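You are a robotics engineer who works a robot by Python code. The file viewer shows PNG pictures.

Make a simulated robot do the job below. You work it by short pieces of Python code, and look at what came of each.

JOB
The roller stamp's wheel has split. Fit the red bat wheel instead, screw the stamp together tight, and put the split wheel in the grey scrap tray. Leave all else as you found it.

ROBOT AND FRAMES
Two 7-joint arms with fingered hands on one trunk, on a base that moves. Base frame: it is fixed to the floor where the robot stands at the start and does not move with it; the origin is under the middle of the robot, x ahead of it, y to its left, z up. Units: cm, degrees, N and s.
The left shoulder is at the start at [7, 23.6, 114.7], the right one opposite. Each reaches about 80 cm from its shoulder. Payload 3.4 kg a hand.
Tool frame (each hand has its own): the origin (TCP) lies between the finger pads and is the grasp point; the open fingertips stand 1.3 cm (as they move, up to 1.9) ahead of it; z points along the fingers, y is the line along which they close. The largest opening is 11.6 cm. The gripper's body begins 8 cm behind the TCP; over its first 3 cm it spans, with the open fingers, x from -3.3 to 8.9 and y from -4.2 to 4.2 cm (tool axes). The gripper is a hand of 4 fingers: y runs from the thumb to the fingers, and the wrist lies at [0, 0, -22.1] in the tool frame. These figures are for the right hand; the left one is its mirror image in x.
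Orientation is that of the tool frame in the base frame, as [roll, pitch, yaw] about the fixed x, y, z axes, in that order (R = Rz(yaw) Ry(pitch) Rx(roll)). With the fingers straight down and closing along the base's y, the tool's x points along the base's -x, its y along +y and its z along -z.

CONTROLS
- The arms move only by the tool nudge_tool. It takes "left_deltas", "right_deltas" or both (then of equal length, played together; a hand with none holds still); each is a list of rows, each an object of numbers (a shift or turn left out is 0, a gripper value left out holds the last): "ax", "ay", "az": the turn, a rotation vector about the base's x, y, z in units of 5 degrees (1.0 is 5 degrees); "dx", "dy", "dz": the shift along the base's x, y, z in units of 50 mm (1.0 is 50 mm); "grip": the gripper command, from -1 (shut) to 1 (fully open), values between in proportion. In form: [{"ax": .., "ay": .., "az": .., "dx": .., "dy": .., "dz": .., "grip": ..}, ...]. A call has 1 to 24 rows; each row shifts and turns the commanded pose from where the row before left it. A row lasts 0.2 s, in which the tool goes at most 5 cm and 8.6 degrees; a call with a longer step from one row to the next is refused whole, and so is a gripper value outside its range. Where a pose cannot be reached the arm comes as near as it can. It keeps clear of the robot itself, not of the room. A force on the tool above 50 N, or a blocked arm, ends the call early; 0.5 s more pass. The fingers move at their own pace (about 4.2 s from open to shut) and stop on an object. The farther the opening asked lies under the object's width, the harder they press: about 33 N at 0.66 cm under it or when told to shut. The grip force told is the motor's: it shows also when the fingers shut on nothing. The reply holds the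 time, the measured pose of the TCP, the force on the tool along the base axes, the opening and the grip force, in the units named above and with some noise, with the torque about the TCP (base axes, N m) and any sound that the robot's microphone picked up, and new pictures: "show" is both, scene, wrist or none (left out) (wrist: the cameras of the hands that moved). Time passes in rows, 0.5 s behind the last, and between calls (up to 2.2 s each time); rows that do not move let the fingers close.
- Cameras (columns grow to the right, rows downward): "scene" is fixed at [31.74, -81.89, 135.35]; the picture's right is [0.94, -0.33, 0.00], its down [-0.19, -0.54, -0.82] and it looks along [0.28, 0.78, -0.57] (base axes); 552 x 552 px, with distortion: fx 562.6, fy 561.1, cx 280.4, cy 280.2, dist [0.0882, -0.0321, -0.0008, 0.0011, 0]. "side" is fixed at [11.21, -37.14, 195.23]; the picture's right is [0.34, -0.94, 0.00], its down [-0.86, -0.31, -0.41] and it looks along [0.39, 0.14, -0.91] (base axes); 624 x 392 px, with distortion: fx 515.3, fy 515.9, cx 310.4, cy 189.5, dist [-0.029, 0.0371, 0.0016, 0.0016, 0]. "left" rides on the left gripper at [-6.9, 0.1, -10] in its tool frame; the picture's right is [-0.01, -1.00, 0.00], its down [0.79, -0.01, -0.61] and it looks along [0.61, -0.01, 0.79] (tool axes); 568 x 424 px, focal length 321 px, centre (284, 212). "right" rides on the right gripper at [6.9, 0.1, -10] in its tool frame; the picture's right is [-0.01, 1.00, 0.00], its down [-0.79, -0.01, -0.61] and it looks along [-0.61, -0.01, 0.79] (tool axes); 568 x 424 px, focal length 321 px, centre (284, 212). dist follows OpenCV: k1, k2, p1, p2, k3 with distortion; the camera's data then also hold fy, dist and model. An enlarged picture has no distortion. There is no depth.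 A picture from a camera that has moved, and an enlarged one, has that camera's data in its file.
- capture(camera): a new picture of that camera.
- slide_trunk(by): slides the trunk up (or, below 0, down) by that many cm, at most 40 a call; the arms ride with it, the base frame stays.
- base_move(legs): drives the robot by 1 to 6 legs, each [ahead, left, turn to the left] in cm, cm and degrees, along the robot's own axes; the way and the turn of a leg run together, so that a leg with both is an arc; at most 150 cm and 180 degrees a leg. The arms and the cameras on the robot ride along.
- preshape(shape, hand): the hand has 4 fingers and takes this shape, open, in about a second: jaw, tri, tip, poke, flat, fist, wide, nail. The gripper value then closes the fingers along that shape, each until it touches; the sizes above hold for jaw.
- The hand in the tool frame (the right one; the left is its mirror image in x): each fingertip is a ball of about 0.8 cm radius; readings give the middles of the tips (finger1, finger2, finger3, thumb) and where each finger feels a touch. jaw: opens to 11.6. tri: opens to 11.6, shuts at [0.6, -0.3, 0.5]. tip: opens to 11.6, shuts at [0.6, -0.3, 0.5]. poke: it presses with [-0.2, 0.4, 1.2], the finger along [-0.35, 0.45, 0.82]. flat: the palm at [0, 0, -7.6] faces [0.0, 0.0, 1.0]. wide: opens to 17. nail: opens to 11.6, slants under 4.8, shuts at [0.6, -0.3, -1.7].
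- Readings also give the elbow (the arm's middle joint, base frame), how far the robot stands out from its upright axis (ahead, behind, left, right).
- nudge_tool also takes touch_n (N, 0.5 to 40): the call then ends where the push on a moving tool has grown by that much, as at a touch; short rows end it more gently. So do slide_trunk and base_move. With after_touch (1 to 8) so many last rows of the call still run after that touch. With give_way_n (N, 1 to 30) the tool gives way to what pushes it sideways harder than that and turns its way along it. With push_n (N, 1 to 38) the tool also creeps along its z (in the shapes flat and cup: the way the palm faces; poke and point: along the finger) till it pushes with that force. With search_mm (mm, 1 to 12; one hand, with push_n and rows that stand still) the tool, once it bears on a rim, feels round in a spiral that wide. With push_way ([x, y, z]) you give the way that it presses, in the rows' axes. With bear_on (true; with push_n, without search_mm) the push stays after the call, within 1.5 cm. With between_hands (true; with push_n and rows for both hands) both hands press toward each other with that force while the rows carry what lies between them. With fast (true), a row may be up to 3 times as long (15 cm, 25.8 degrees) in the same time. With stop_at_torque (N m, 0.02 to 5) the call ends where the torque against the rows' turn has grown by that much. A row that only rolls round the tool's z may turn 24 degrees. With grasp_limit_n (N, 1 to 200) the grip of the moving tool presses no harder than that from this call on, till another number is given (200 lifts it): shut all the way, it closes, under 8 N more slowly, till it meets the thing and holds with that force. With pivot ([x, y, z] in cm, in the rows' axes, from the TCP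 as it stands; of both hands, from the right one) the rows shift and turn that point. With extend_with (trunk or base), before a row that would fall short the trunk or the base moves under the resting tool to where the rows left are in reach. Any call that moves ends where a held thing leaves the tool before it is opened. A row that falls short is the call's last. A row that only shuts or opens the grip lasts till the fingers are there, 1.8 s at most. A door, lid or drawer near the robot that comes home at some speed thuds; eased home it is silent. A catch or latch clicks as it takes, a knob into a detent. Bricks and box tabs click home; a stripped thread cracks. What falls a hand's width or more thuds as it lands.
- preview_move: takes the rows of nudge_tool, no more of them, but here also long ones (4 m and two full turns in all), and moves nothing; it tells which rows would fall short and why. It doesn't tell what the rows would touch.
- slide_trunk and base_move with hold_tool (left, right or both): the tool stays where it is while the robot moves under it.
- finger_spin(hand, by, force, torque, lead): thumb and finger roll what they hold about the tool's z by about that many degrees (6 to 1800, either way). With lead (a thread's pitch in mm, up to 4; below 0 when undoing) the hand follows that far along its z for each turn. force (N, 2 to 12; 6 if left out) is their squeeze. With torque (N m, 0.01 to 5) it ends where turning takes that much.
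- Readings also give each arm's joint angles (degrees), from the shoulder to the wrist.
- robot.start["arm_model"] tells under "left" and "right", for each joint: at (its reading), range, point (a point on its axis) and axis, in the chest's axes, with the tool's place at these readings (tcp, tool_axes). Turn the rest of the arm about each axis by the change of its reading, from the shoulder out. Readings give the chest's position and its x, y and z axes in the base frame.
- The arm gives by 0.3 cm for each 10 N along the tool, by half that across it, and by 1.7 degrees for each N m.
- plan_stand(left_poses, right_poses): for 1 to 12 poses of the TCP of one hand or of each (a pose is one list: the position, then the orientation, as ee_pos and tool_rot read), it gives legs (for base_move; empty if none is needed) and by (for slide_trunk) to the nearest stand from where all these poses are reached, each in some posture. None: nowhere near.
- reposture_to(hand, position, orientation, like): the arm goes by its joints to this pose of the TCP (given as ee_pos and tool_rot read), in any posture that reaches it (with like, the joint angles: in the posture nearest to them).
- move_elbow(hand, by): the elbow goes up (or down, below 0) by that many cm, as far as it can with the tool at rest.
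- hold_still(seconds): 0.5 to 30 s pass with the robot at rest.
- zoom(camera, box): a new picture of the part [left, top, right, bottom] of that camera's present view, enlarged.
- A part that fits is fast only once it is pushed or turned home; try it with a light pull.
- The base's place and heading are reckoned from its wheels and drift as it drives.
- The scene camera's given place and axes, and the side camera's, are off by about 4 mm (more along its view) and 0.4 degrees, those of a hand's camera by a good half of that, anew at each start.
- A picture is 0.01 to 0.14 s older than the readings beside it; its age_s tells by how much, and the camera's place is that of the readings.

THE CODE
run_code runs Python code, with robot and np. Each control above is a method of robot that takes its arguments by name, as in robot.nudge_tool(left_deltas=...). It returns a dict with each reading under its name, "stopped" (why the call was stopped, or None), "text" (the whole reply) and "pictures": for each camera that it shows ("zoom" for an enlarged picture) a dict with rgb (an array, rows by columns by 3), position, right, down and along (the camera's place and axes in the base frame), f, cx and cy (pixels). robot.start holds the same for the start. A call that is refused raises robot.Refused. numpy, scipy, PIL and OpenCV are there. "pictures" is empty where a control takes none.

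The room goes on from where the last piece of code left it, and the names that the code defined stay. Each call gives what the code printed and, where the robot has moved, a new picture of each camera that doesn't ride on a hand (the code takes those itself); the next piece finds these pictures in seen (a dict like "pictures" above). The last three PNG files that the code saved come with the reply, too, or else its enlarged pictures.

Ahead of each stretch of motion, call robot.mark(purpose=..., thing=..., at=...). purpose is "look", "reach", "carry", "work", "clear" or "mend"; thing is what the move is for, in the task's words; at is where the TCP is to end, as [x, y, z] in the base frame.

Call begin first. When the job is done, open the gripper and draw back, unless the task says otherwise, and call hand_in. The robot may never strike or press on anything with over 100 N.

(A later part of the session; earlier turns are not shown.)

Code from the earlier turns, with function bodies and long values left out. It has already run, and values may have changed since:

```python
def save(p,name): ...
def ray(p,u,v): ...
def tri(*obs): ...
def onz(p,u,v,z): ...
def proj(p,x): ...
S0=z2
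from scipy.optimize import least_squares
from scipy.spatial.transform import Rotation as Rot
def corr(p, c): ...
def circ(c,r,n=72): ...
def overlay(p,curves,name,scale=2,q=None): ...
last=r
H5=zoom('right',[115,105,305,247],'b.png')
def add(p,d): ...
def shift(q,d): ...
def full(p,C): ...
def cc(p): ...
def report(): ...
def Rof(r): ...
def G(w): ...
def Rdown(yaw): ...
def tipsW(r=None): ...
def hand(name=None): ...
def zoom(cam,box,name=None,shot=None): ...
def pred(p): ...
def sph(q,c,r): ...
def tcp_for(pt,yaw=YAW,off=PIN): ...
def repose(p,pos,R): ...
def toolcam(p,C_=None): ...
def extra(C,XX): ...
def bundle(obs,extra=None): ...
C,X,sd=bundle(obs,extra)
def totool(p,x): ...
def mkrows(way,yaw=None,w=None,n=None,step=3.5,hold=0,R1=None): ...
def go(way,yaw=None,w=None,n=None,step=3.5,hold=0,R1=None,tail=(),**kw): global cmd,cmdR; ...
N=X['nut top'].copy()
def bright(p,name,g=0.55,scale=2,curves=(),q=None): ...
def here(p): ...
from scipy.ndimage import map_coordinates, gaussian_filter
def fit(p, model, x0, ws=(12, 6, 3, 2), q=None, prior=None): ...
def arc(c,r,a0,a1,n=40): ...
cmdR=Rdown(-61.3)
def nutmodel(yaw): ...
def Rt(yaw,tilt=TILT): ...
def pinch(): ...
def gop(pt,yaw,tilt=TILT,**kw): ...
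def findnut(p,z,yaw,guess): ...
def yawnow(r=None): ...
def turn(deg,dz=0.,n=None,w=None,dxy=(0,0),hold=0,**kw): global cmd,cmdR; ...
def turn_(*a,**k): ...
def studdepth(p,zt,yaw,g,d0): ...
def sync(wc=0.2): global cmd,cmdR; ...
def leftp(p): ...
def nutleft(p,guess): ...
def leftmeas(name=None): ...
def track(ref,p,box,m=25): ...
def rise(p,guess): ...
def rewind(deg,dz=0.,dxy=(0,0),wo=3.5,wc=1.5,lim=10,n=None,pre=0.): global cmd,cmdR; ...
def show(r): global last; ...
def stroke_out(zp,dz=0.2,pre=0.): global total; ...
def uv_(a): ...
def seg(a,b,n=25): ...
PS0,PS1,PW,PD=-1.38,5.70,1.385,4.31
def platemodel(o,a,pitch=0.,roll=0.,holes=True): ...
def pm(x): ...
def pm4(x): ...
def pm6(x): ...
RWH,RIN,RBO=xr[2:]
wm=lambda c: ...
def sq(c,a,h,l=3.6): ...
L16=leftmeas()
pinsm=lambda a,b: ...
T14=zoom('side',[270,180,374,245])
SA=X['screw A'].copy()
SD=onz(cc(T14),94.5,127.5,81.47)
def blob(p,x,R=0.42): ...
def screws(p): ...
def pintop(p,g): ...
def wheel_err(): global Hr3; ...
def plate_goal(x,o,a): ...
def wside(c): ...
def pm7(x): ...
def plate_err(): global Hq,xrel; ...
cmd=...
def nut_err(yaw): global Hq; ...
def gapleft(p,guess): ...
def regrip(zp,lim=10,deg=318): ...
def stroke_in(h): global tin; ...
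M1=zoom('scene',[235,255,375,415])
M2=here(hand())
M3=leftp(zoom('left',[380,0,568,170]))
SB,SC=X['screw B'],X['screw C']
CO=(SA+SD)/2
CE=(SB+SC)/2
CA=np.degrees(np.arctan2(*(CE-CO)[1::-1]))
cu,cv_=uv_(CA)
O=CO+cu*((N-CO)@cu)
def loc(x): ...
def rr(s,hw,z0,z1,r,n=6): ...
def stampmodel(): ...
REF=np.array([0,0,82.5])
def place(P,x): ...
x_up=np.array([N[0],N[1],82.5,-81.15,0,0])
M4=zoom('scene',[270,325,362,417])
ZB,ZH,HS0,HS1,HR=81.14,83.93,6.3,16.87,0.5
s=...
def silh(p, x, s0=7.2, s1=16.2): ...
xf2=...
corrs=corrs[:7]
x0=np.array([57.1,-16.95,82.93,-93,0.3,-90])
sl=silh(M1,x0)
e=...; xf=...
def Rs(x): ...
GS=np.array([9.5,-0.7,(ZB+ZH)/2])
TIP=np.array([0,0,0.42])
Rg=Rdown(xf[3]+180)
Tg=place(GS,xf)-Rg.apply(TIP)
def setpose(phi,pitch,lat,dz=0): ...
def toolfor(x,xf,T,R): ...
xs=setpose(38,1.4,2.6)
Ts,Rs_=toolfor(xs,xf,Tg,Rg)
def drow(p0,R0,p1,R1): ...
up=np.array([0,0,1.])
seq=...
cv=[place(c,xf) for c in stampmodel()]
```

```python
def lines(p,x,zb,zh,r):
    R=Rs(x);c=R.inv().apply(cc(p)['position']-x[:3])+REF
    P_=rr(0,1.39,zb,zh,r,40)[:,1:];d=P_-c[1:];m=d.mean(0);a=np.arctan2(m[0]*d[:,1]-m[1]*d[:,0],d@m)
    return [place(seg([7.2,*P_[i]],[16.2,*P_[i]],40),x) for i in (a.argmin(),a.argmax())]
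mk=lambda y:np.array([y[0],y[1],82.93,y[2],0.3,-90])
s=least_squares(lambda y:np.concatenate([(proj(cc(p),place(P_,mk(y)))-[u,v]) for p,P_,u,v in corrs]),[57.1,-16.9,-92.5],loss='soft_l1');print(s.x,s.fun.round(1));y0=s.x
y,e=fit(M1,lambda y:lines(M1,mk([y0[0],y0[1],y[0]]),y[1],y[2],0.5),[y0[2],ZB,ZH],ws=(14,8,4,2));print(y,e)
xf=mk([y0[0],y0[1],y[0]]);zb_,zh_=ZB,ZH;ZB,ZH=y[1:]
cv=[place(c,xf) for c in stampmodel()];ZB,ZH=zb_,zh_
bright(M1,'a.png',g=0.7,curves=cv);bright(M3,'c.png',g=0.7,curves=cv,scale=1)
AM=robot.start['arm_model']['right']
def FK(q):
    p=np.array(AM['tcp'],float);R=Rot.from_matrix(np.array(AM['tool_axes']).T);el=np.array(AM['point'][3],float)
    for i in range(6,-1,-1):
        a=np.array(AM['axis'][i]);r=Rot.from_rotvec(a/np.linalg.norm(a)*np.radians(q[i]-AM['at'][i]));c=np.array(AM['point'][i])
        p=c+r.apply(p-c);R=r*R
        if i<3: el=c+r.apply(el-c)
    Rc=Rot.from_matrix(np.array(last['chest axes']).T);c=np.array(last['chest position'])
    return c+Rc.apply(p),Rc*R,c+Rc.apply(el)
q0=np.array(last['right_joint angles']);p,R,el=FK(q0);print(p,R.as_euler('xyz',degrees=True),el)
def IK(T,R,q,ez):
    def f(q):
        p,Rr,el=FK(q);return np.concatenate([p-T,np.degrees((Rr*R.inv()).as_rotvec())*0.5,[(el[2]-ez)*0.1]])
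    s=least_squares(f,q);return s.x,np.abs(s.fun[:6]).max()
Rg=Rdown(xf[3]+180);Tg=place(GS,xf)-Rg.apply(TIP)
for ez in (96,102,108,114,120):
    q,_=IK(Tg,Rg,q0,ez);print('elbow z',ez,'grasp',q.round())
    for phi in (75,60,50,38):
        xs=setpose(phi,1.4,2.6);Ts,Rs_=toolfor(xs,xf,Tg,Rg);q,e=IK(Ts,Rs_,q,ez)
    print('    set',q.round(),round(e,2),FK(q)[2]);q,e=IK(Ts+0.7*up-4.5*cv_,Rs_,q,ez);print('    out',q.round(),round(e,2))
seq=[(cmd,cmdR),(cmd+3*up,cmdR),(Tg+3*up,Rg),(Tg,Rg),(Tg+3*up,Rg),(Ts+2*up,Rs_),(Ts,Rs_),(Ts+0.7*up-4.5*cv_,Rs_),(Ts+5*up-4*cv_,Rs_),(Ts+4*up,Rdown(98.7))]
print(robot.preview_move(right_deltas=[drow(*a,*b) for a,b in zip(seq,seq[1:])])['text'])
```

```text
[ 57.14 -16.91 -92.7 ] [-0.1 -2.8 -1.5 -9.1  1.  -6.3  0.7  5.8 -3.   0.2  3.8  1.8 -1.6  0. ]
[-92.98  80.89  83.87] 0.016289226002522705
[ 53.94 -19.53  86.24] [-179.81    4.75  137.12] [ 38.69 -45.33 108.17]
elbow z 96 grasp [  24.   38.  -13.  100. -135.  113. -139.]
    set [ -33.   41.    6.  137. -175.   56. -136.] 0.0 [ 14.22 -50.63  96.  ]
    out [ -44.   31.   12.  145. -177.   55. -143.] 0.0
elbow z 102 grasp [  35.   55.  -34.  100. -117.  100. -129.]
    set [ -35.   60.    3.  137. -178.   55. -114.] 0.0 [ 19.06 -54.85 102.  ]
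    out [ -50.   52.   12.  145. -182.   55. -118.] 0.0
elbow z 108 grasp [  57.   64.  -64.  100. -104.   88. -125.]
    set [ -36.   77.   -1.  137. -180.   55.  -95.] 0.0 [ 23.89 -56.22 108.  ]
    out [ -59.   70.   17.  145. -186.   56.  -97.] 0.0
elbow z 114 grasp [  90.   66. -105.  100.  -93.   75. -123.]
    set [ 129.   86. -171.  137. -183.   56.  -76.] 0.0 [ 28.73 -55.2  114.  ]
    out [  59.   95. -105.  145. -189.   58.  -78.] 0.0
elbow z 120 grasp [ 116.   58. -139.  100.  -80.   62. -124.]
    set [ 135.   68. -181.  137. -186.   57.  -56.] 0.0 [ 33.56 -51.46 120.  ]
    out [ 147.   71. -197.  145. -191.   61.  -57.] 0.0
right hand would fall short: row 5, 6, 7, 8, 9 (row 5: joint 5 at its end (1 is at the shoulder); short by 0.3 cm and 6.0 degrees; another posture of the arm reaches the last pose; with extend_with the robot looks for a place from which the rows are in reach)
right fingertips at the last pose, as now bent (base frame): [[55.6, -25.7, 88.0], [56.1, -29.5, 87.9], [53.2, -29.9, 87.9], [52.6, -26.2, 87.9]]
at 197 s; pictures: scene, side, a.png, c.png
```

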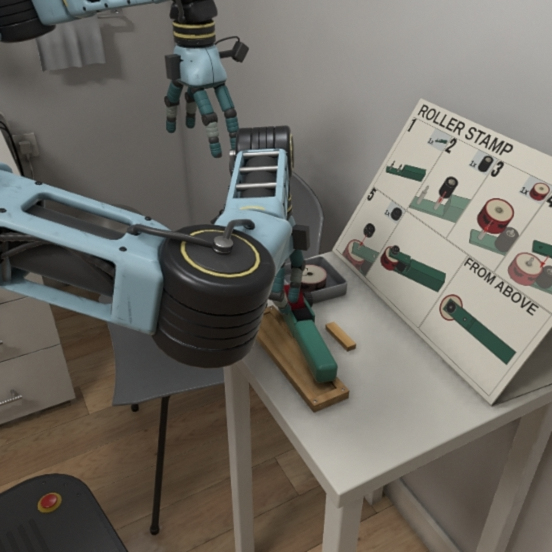

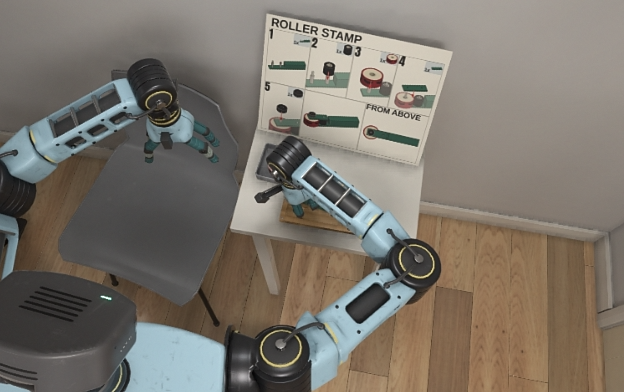

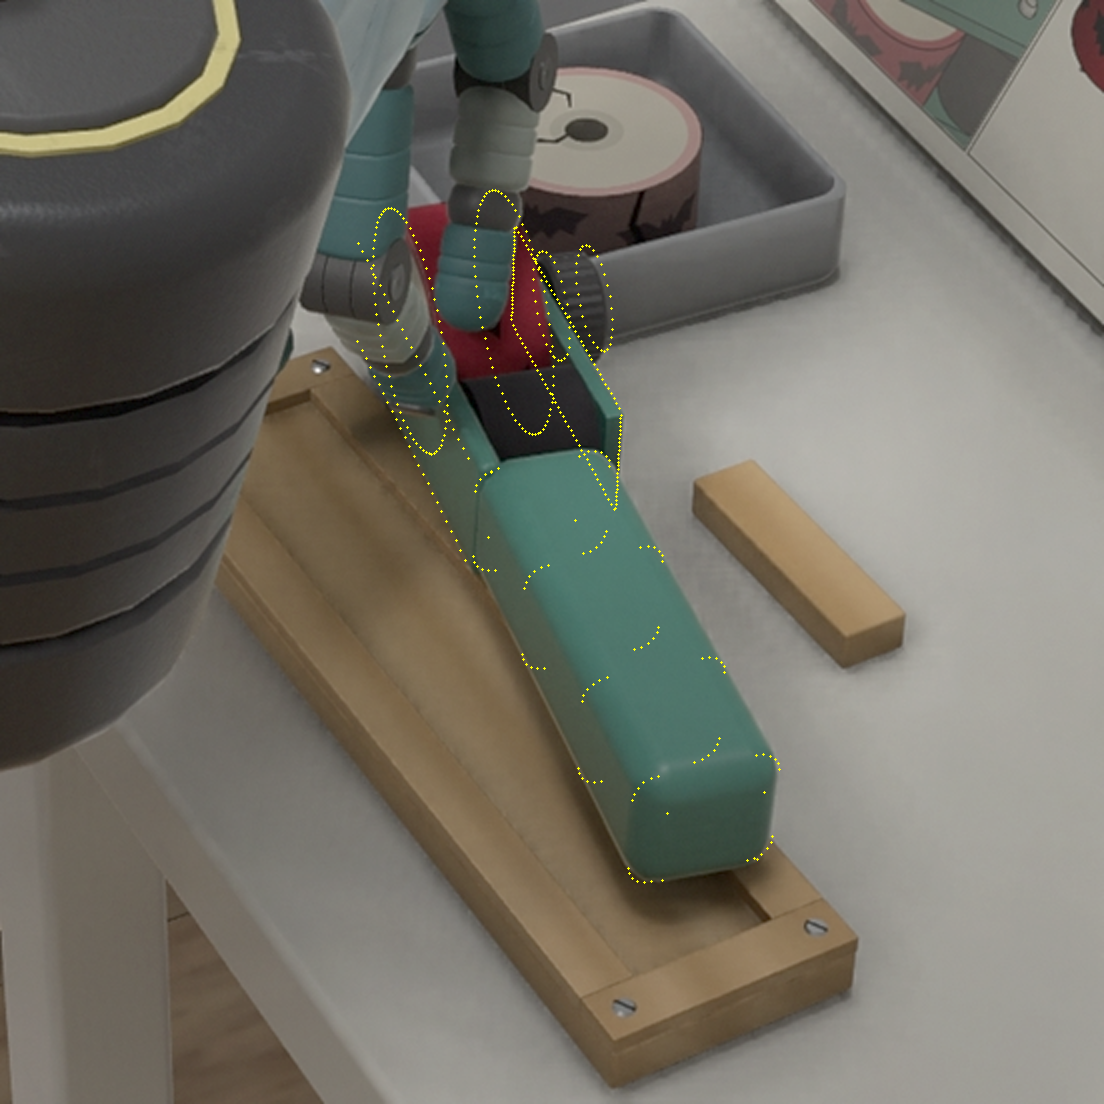

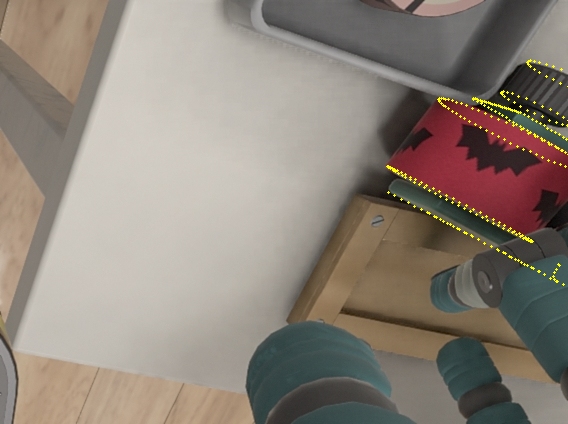

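```python
DEL=15
def graspfor(x):
    Lx=Rs(x).apply([1,0,0]);R=Rot.from_rotvec(-np.radians(DEL)*Lx)*Rdown(x[3]+180)
    return place([9.5,-0.27,82.5],x)-R.apply(TIP),R
xf=np.array([57.1,-17.0,82.93,-93.0,0.3,-90]);Tg,Rg=graspfor(xf);print(Tg,Rg.apply([0,0,1]),[Tg+Rg.apply([1.9,y_,0.42]) for y_ in (2.05,-2.05)])
xs=setpose(36,1.2,2.6);Ts,Rs_=toolfor(xs,xf,Tg,Rg);print(Ts,Rs_.apply([0,0,1]),[loc(Ts+Rs_.apply([a,-2.05,0.42])) for a in (1.9,-1.9)])
seq=[(cmd,cmdR),(cmd+3*up,cmdR),(Tg+3*up,Rg),(Tg,Rg),(Tg+3*up,Rg),(Ts+2*up,Rs_),(Ts,Rs_),(Ts+0.6*up-1.7*cv_,Rs_),(Ts,Rdown(98.7))]
pv=robot.preview_move(right_deltas=[drow(*a,*b) for a,b in zip(seq,seq[1:])])['text'];print(pv)
assert pv.startswith('every')
robot.mark(purpose='mend',thing='the roller stamp, by its handle',at=Tg.round(2).tolist())
go([cmd+[-0.2,0,2.2]],n=3,w=2.2,touch_n=3)
assert not last['stopped']
go([cmd+[0.8,-2.5,0.6],Tg+[0,0.5,4.3],Tg+[0.1,0,2.9]],R1=Rg,w=4.8,n=9)
sync()
M5=here(hand());M6=zoom('scene',[255,275,375,395])
cv=[place(c,xf) for c in stampmodel()]
bright(M5,'a.png',g=0.7,curves=cv);bright(M6,'b.png',g=0.7,curves=cv)
```

```text
[ 56.71 -26.49  83.56] [-0.26  0.01 -0.97] [array([ 58.68, -24.69,  82.62]), array([ 54.72, -24.49,  83.68])]
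[ 54.65 -27.74  84.14] [ 0.62  0.11 -0.78] [array([ 7.62, -0.92, 82.56]), array([11.42, -0.94, 82.49])]
every row is in reach
right fingertips at the last pose, as now bent (base frame): [[55.9, -25.6, 83.8], [56.4, -29.4, 83.7], [53.5, -29.8, 83.7], [52.9, -26.2, 83.7]]
time: 198.0 | ee_pos: [54.02, -19.62, 88.19] | tool_rot: [-179.7, 4.6, 137.1] | contact_force: [0.6, 0.4, 0.4] | wrist_torque: [-0.02, 0.0, 0.0] | width: 2.19 | grip_force: 0.2 | fingertips: [[1.89, 1.9, 0.43], [-1.85, 1.87, 0.49], [-1.83, -1.91, 0.44], [1.85, -1.91, 0.49]] | joint angles: [66.8, 56.8, -70.0, 108.8, -106.2, 96.1, -158.9]
stopped: None | pinch read [ 52.68 -18.38  87.58] trunk [-65.3, 28.7]
cmd [ 53.91 -19.5   88.22]
time: 200.3 | ee_pos: [56.76, -26.48, 86.45] | tool_rot: [-165.2, 0.1, 87.1] | contact_force: [0.4, 0.6, 1.0] | wrist_torque: [-0.01, 0.0, -0.02] | width: 4.77 | grip_force: 0.1 | fingertips: [[1.91, 3.1, 0.48], [-1.83, 3.26, 0.51], [-1.92, -3.19, 0.47], [1.82, -3.16, 0.59]] | joint angles: [64.0, 57.3, -65.9, 84.8, -93.1, 100.6, -132.2]
stopped: None | pinch read [ 56.69 -24.61  85.94] trunk [-65.3, 28.7]
cmd [ 56.81 -26.49  86.46]
sync cmd [ 56.81 -26.49  86.46] cam [ 56.82 -26.52  86.42] ee [ 56.76 -26.48  86.45] rot err [-0.09 -0.15 -0.04]
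at 200 s; pictures: scene, side, a.png, b.png
```

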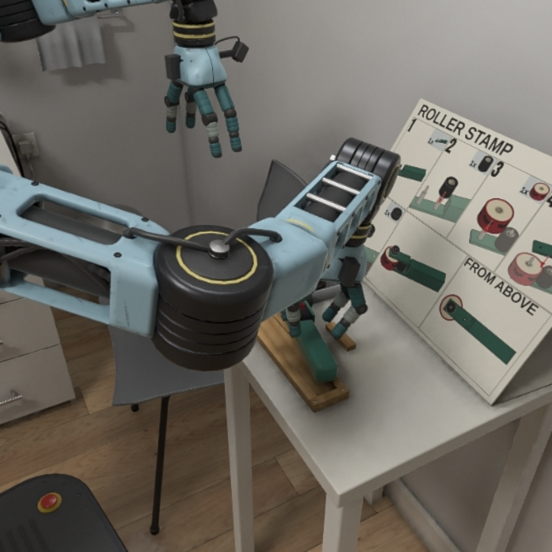

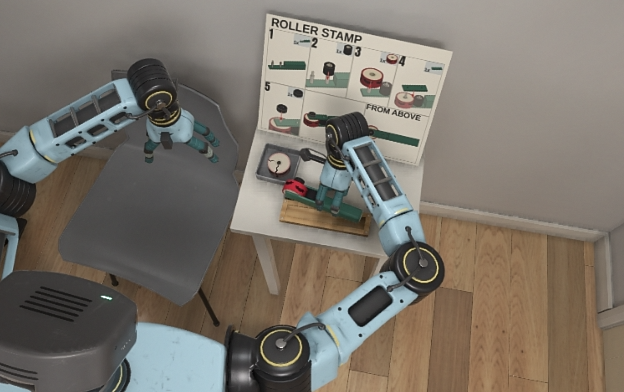

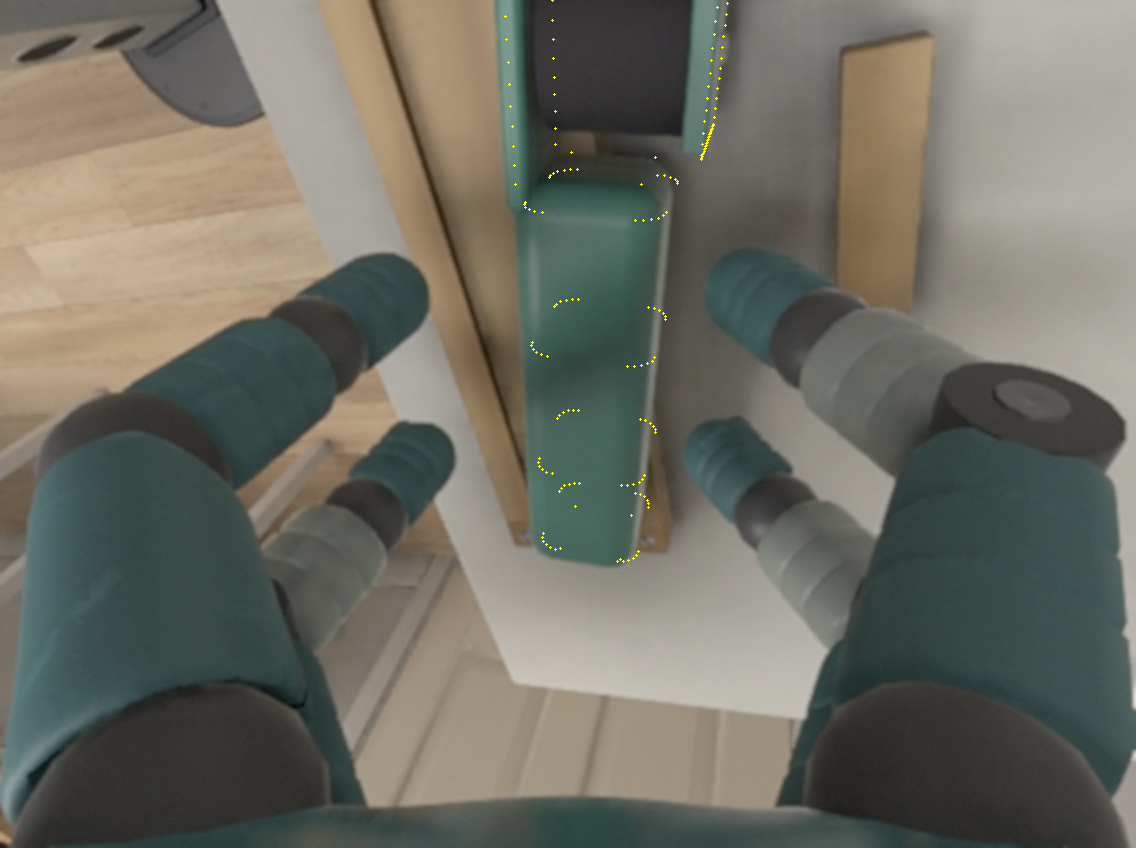

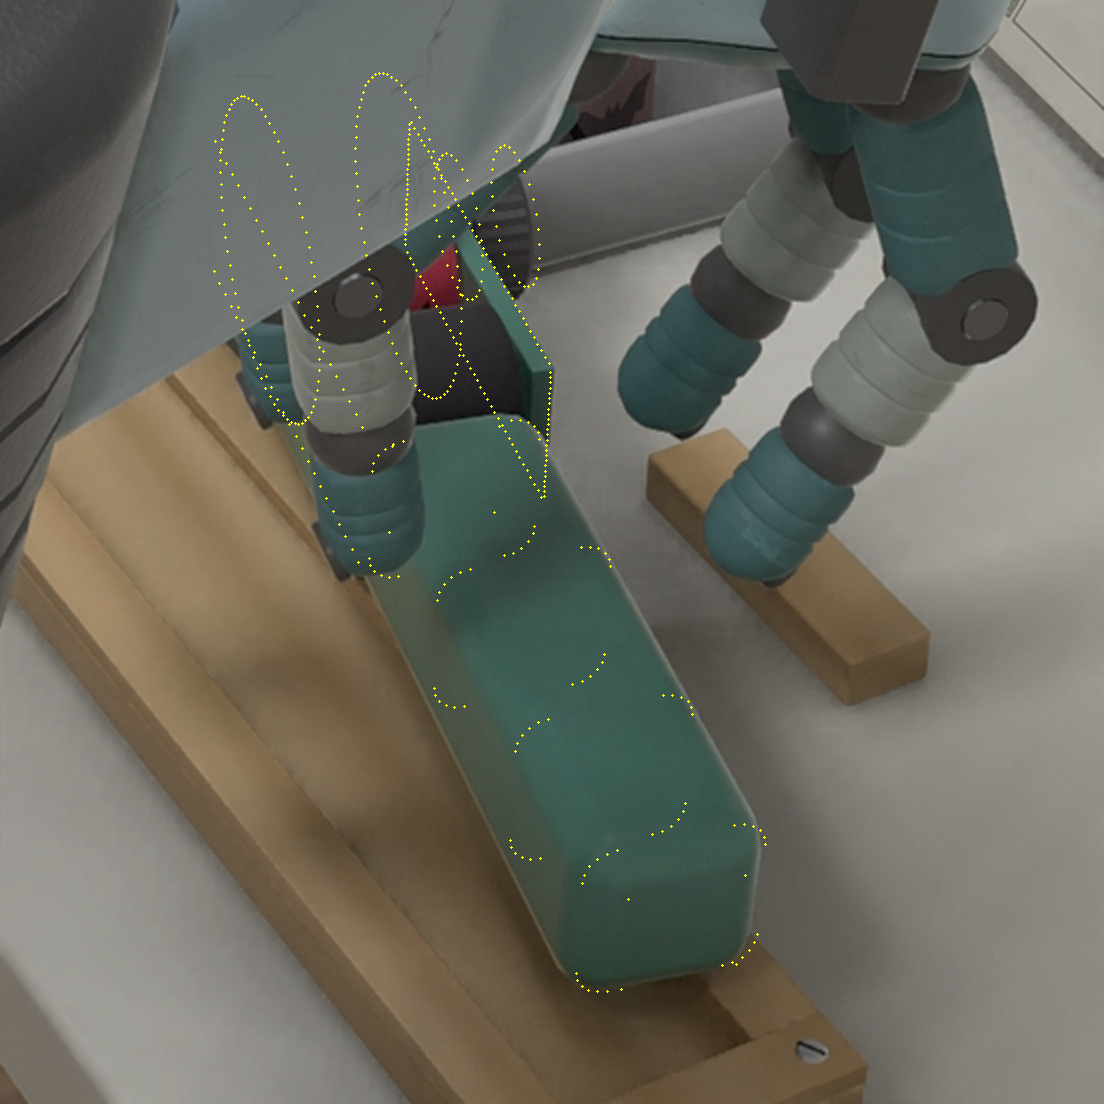

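```python
def lines(p,x,zb,zh,r,hw=1.39,s0=7.4,s1=16.0,q=None,which=(0,1)):
    c=Rs(x).inv().apply((q or cc(p))['position']-x[:3])+REF;c=c[1:]
    K=np.array([[hw-r,zh-r],[-hw+r,zh-r],[-hw+r,zb+r],[hw-r,zb+r]]);d=K-c;m=d.mean(0);a0=np.arctan2(m[1],m[0]);D=np.linalg.norm(d,axis=1)
    a=np.arctan2(m[0]*d[:,1]-m[1]*d[:,0],d@m);out=[]
    for sg in (-1,1):
        t=a+sg*np.arcsin(r/D);i=(sg*t).argmax();P_=c+np.sqrt(D[i]**2-r*r)*np.array([np.cos(a0+t[i]),np.sin(a0+t[i])])
        out.append(place(seg([s0,*P_],[s1,*P_],30),x))
    return [out[i] for i in which]
def fitmulti(views,x0,ws=(8,5,3,2),prior=None):
    x=np.array(x0,float);Q_=[cc(p) for p,_ in views];IM=[np.stack([gaussian_filter((np.asarray(p['rgb'])[...,c]/255.)**0.6,1.0) for c in range(3)]) for p,_ in views]
    for w in ws:
        D=[]
        for (p,model),q,im in zip(views,Q_,IM):
            U=[proj(q,c) for c in model(x,q)];Nn=[]
            for u in U:
                t=np.gradient(u,axis=0);t/=np.linalg.norm(t,axis=1)[:,None];Nn.append(t[:,::-1]*[1,-1])
            U=np.vstack(U);Nn=np.vstack(Nn);s=np.arange(-w-1,w+1.01,0.25);Q=U[:,None]+s[None,:,None]*Nn[:,None]
            V=np.stack([map_coordinates(im[c],[Q[...,1]-0.5,Q[...,0]-0.5],order=1,mode='nearest') for c in range(3)])
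            g=np.linalg.norm(np.gradient(V,axis=2),axis=0)*np.exp(-(s/w)**2/2);k=g.argmax(1)
            D.append((Q[np.arange(len(k)),k],Nn,(g.max(1)>0.001)&(U>3).all(1)&(U<[im.shape[2]-3,im.shape[1]-3]).all(1)))
        def f(x):
            r=[(((np.vstack([proj(q,c) for c in m(x,q)])-E)*Nn).sum(1))[ok] for (p,m),q,(E,Nn,ok) in zip(views,Q_,D)]
            r=np.concatenate(r);k=1.0 if w<4 else 2.;r=np.sign(r)*k*np.sqrt(np.log1p((r/k)**2))
            return np.concatenate([r,prior(x)]) if prior else r
        sol=least_squares(f,x);x=sol.x
    return x,float(np.median(np.abs(sol.fun)))
M7=here(zoom('right',[100,0,480,290]));M8=zoom('side',[272,168,376,233]);M9=leftp(zoom('left',[448,0,568,90]))
def wheelarcs(x,a0,a1,zs=(81.58,84.03)): return [place(arc([0,0,z],RWH,a0,a1,25),x) for z in zs]
hl=lambda p,**k:(p,lambda y,q:lines(p,y[:6],*y[6:],q=q,**k))
views=[hl(M1),hl(M4),hl(M7),hl(M8,s0=12.5),(M9,lambda y,q:wheelarcs(y[:6],170,290)),(M8,lambda y,q:wheelarcs(y[:6],190,320)),
 (S0,lambda y,q:lines(S0,x_up,*y[6:],q=q)),(H5,lambda y,q:lines(H5,x_up,*y[6:],q=q))]
y0=np.array([*xf,81.1,83.9,0.5,1.39])
y,e=fitmulti(views,y0,prior=lambda y:(y-y0)/[.3,.3,.03,1,.15,.3,.05,.05,.05,.01]);print(y,e)
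xf=y[:6];ZB,ZH,HR,HW=y[6:]
cv=[place(c,xf) for c in stampmodel()]
bright(M7,'a.png',g=0.7,curves=cv);bright(M8,'b.png',g=0.8,curves=cv);bright(M9,'c.png',g=0.7,curves=cv,scale=1)
```

```text
[ 57.11 -16.92  82.94 -93.25  -0.02 -89.12  81.03  83.82   0.26   1.42] 0.25062683725084955
at 200 s; pictures: a.png, b.png, c.png
```

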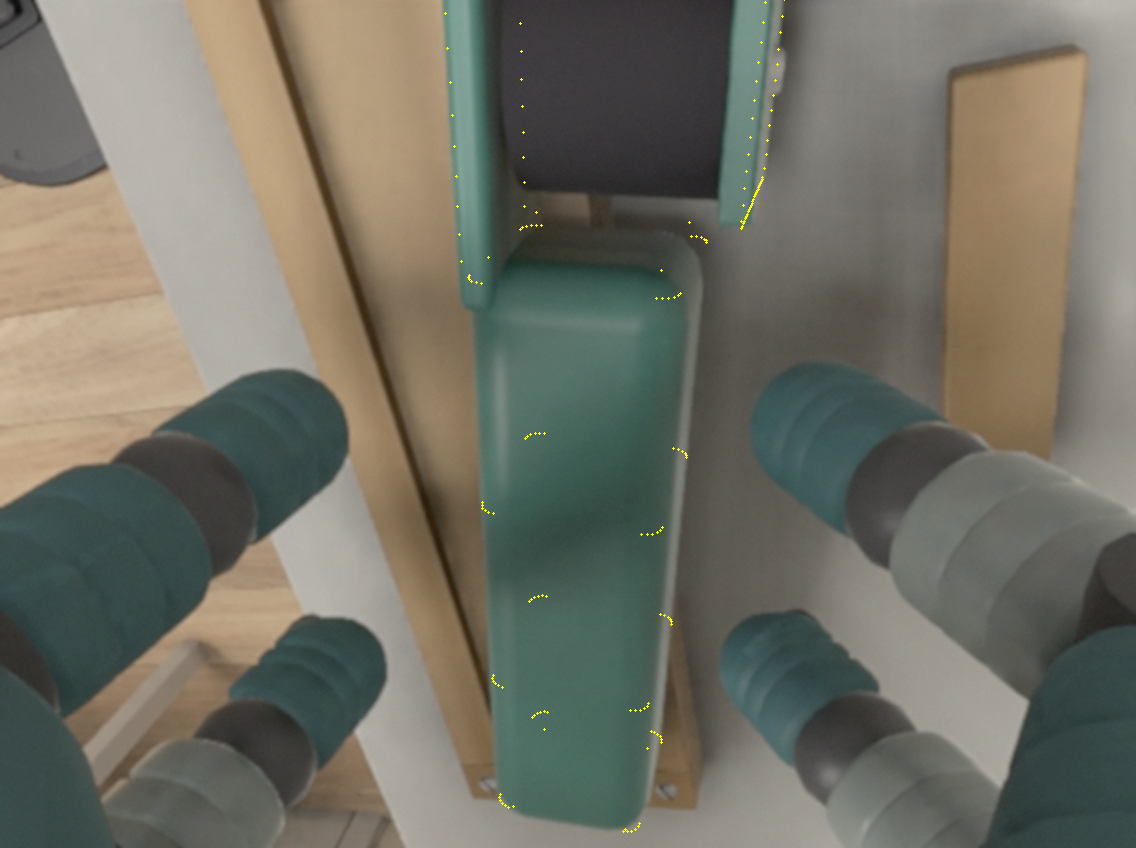

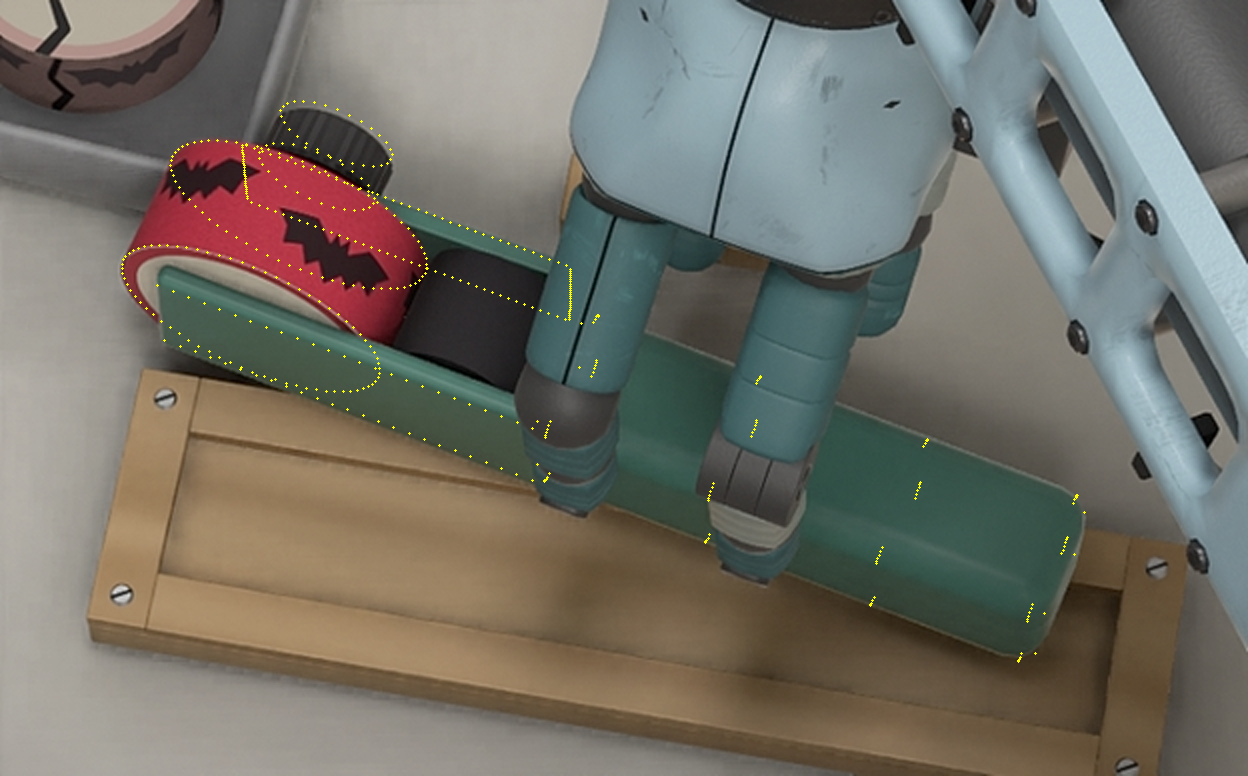

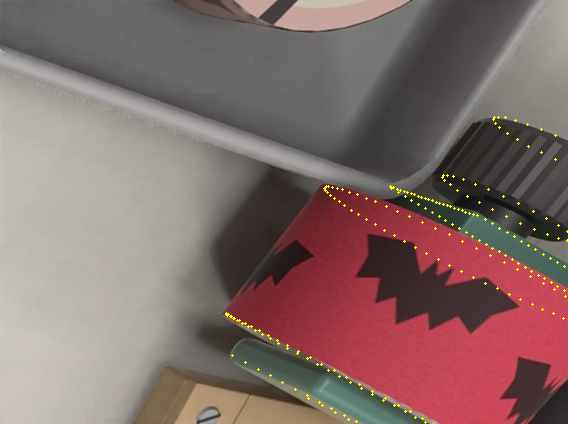

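```python
def graspfor(x):
    Lx=Rs(x).apply([1,0,0]);R=Rot.from_rotvec(-np.radians(DEL)*Lx)*Rdown(x[3]+180)
    return place([9.7,-0.22,82.43],x)-R.apply(TIP),R
Tg,Rg=graspfor(xf);print(Tg)
go([Tg+[0.05,0,1.4],Tg],R1=Rg,n=6,touch_n=3);assert not last['stopped'];sync()
r=robot.nudge_tool(right_deltas=[dict(grip=G(1.6)),dict(grip=G(1.6)),dict(dx=0.),dict(dx=0.)],grasp_limit_n=14);show(r)
M10=here(zoom('right',[100,0,480,290]));M11=zoom('scene',[255,285,375,405]);M12=zoom('side',[272,168,376,233])
def fitstamp(views,x0,sig=(.4,.4,.4,2,1,4),ws=(10,6,3,2)):
    return fitmulti(views,x0,ws=ws,prior=lambda x:(x-x0)/np.array(sig))
hv=lambda p,**k:(p,lambda x,q:lines(p,x,ZB,ZH,HR,HW,q=q,**k))
wv=lambda p,a0,a1,**k:(p,lambda x,q:wheelarcs(x,a0,a1,**k))
xg,e=fitstamp([hv(M11,s0=12.5),hv(M12,s0=12.5),wv(M12,190,320),hv(M10)],xf);print(xg,e)
cv=[place(c,xg) for c in stampmodel()]
bright(M10,'a.png',g=0.7,curves=cv,scale=1);bright(M11,'b.png',g=0.7,curves=cv)
```

```text
[ 56.59 -26.61  83.56]
time: 202.1 | ee_pos: [56.69, -26.62, 83.6] | tool_rot: [-165.1, 0.1, 86.6] | contact_force: [-0.2, -0.5, 0.1] | wrist_torque: [0.02, -0.02, -0.03] | width: 4.77 | grip_force: 0.0 | fingertips: [[1.91, 3.1, 0.48], [-1.83, 3.26, 0.51], [-1.92, -3.19, 0.47], [1.82, -3.16, 0.59]] | joint angles: [61.4, 56.8, -66.9, 83.7, -94.3, 97.1, -132.8]
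stopped: None | pinch read [ 56.63 -24.75  83.09] trunk [-65.3, 28.7]
cmd [ 56.59 -26.61  83.56]
sync cmd [ 56.59 -26.61  83.56] cam [ 56.71 -26.51  83.63] ee [ 56.69 -26.62  83.6 ] rot err [-0.1  -0.08 -0.14]
time: 203.6 | ee_pos: [56.74, -26.64, 83.6] | tool_rot: [-165.2, 0.1, 86.6] | contact_force: [0.6, 0.0, 0.3] | mean force: [0.15, 0.0, 0.26] | wrist_torque: [0.02, -0.01, -0.02] | width: 2.6 | grip_force: 14.0 | fingertips: [[1.92, 2.1, 0.52], [-1.87, 2.12, 0.53], [-1.94, -2.0, 0.45], [1.85, -1.96, 0.37]] | touch: [[1.9, 1.58, 0.56], [-1.9, 1.6, 0.54], [-1.96, -1.45, 0.32], [1.83, -1.49, 0.4]] | joint angles: [61.4, 56.8, -66.9, 83.7, -94.3, 97.1, -132.9]
stopped: None | pinch read [ 56.81 -24.76  83.15] trunk [-65.3, 28.7]
[ 57.19 -17.25  82.81 -92.93  -0.82 -90.21] 0.3013263081786389
at 204 s; pictures: scene, side, a.png, b.png
```

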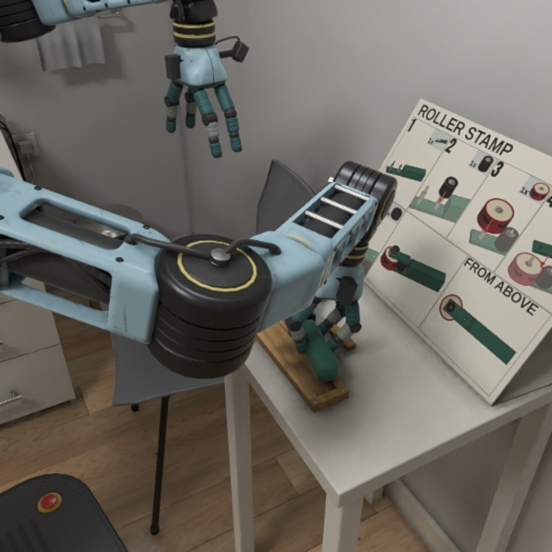

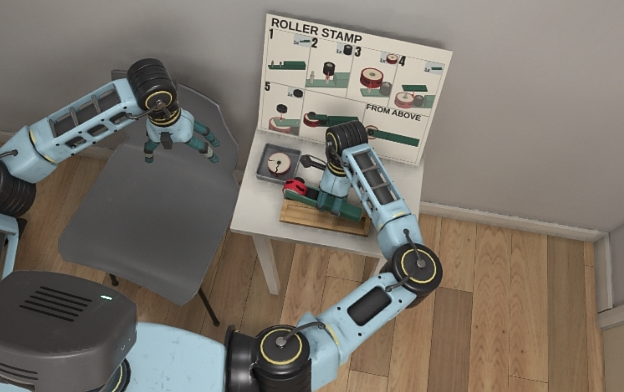

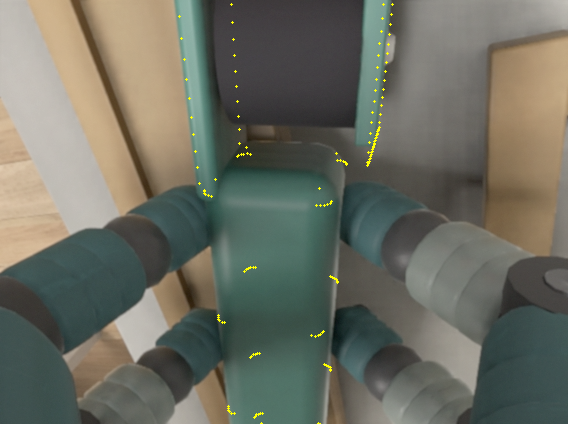

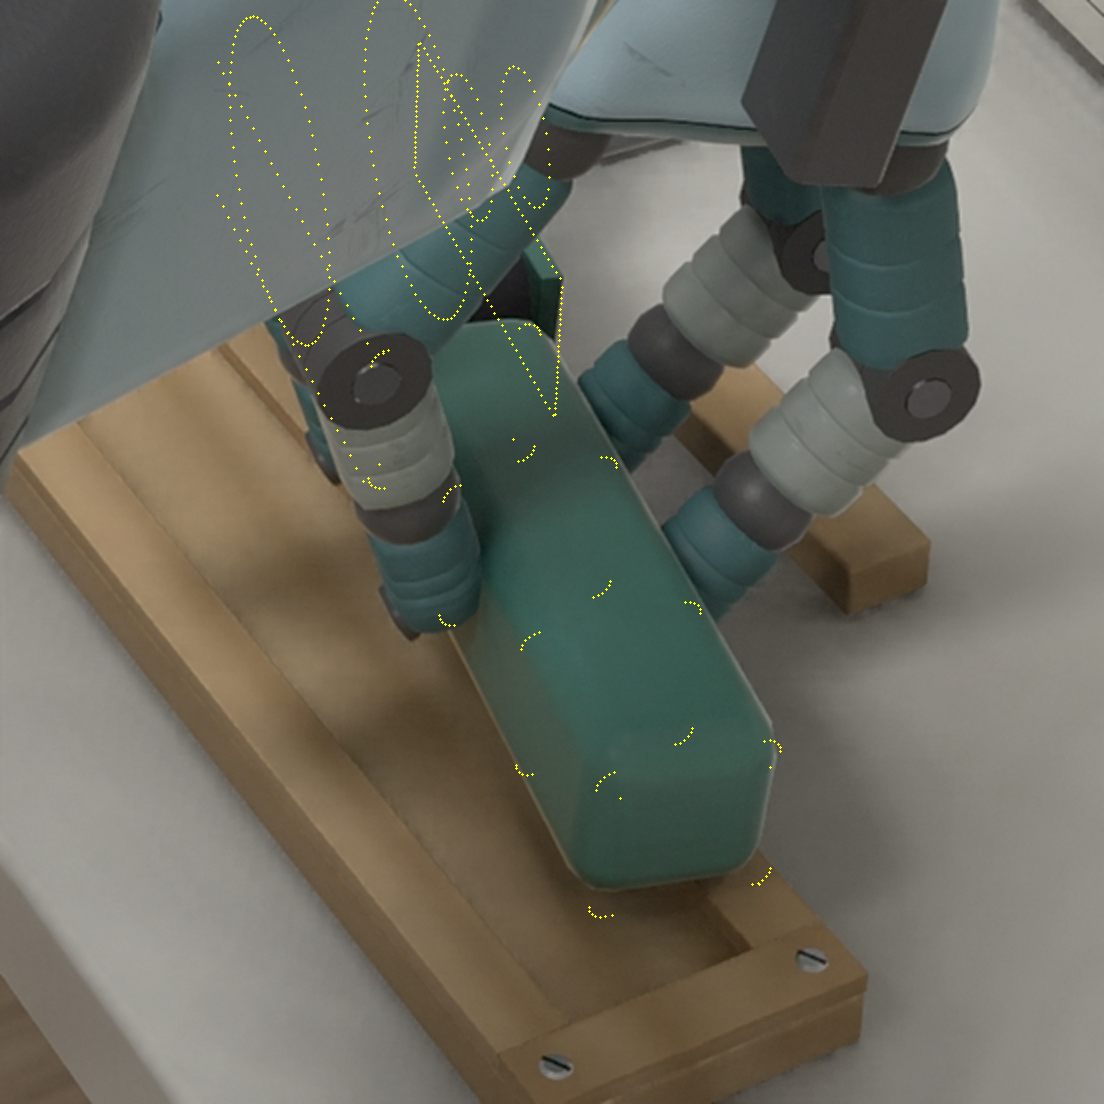

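```python
xg=np.array([57.15,-16.92,82.94,-93.1,0,-89.8]);HR=0.4
rel_p=cmdR.inv().apply(xg[:3]-cmd);rel_R=cmdR.inv()*Rs(xg)
def held(): return np.array([*(cmd+cmdR.apply(rel_p)),*(cmdR*rel_R).as_euler('ZYX',degrees=True)])
xs=setpose(35,1.2,2.58);Ts,Rs_=toolfor(xs,xg,cmd,cmdR)
robot.mark(purpose='mend',thing='the roller stamp, back into its cradle',at=Ts.round(2).tolist())
go([cmd+[-0.15,-0.15,2.5]],n=5)
M=zoom('scene',[255,275,375,395],'c.png')
assert all(np.ndim(t)==1 for t in last['right_touch']) and last['right_width']>2.0
go([(cmd+Ts)/2+[0,0,0.9],Ts+[0,0,1.0]],R1=Rs_,n=13);sync()
xh=held();print(xh,xs)
M13=here(zoom('right',[100,0,480,290]));M14=zoom('scene',[230,275,370,415]);M15=zoom('side',[272,172,376,237]);M16=leftp(zoom('left',[438,62,568,159]))
cv=[place(c,xh) for c in stampmodel()]
bright(M13,'a.png',g=0.7,curves=cv,scale=1);bright(M14,'b.png',g=0.7,curves=cv);bright(M15,'c.png',g=0.8,curves=cv)
```

```text
time: 205.2 | ee_pos: [56.55, -26.71, 85.99] | tool_rot: [-165.1, 0.2, 86.6] | contact_force: [-0.3, -0.5, -1.7] | wrist_torque: [-0.07, 0.02, 0.01] | width: 2.6 | grip_force: 14.1 | fingertips: [[1.92, 2.1, 0.52], [-1.87, 2.12, 0.53], [-1.94, -2.0, 0.45], [1.85, -1.96, 0.37]] | touch: [[1.89, 1.55, 0.5], [-1.9, 1.55, 0.64], [-1.87, -1.51, 0.4], [1.82, -1.51, 0.33]] | joint angles: [63.4, 58.0, -65.7, 85.7, -93.0, 100.2, -131.6]
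stopped: None | pinch read [ 56.62 -24.83  85.54] trunk [-65.3, 28.7]
cmd [ 56.53 -26.72  86.11]
time: 208.2 | ee_pos: [54.6, -27.99, 85.13] | tool_rot: [140.3, -1.5, 98.5] | contact_force: [0.3, -0.2, -2.1] | wrist_torque: [-0.07, 0.01, -0.02] | width: 2.65 | grip_force: 14.2 | fingertips: [[1.92, 2.1, 0.52], [-1.87, 2.12, 0.53], [-1.94, -2.0, 0.45], [1.85, -1.96, 0.37]] | touch: [[1.93, 1.61, 0.56], [-1.93, 1.67, 0.53], [-1.91, -1.55, 0.26], [1.86, -1.59, 0.32]] | joint angles: [44.1, 90.4, -72.8, 135.7, -153.1, 54.6, -99.4]
stopped: None | pinch read [ 54.65 -26.07  84.88] trunk [-65.3, 28.7]
cmd [ 54.59 -27.91  85.05]
sync cmd [ 54.59 -27.91  85.05] cam [ 54.75 -27.95  85.13] ee [ 54.6  -27.99  85.13] rot err [0.08 0.21 0.09]
[ 53.69 -18.32  84.91 -81.22   1.31 -35.2 ] [ 53.64 -18.28  83.83 -81.31   1.2  -35.  ]
at 208 s; pictures: scene, side, a.png, b.png, c.png
```

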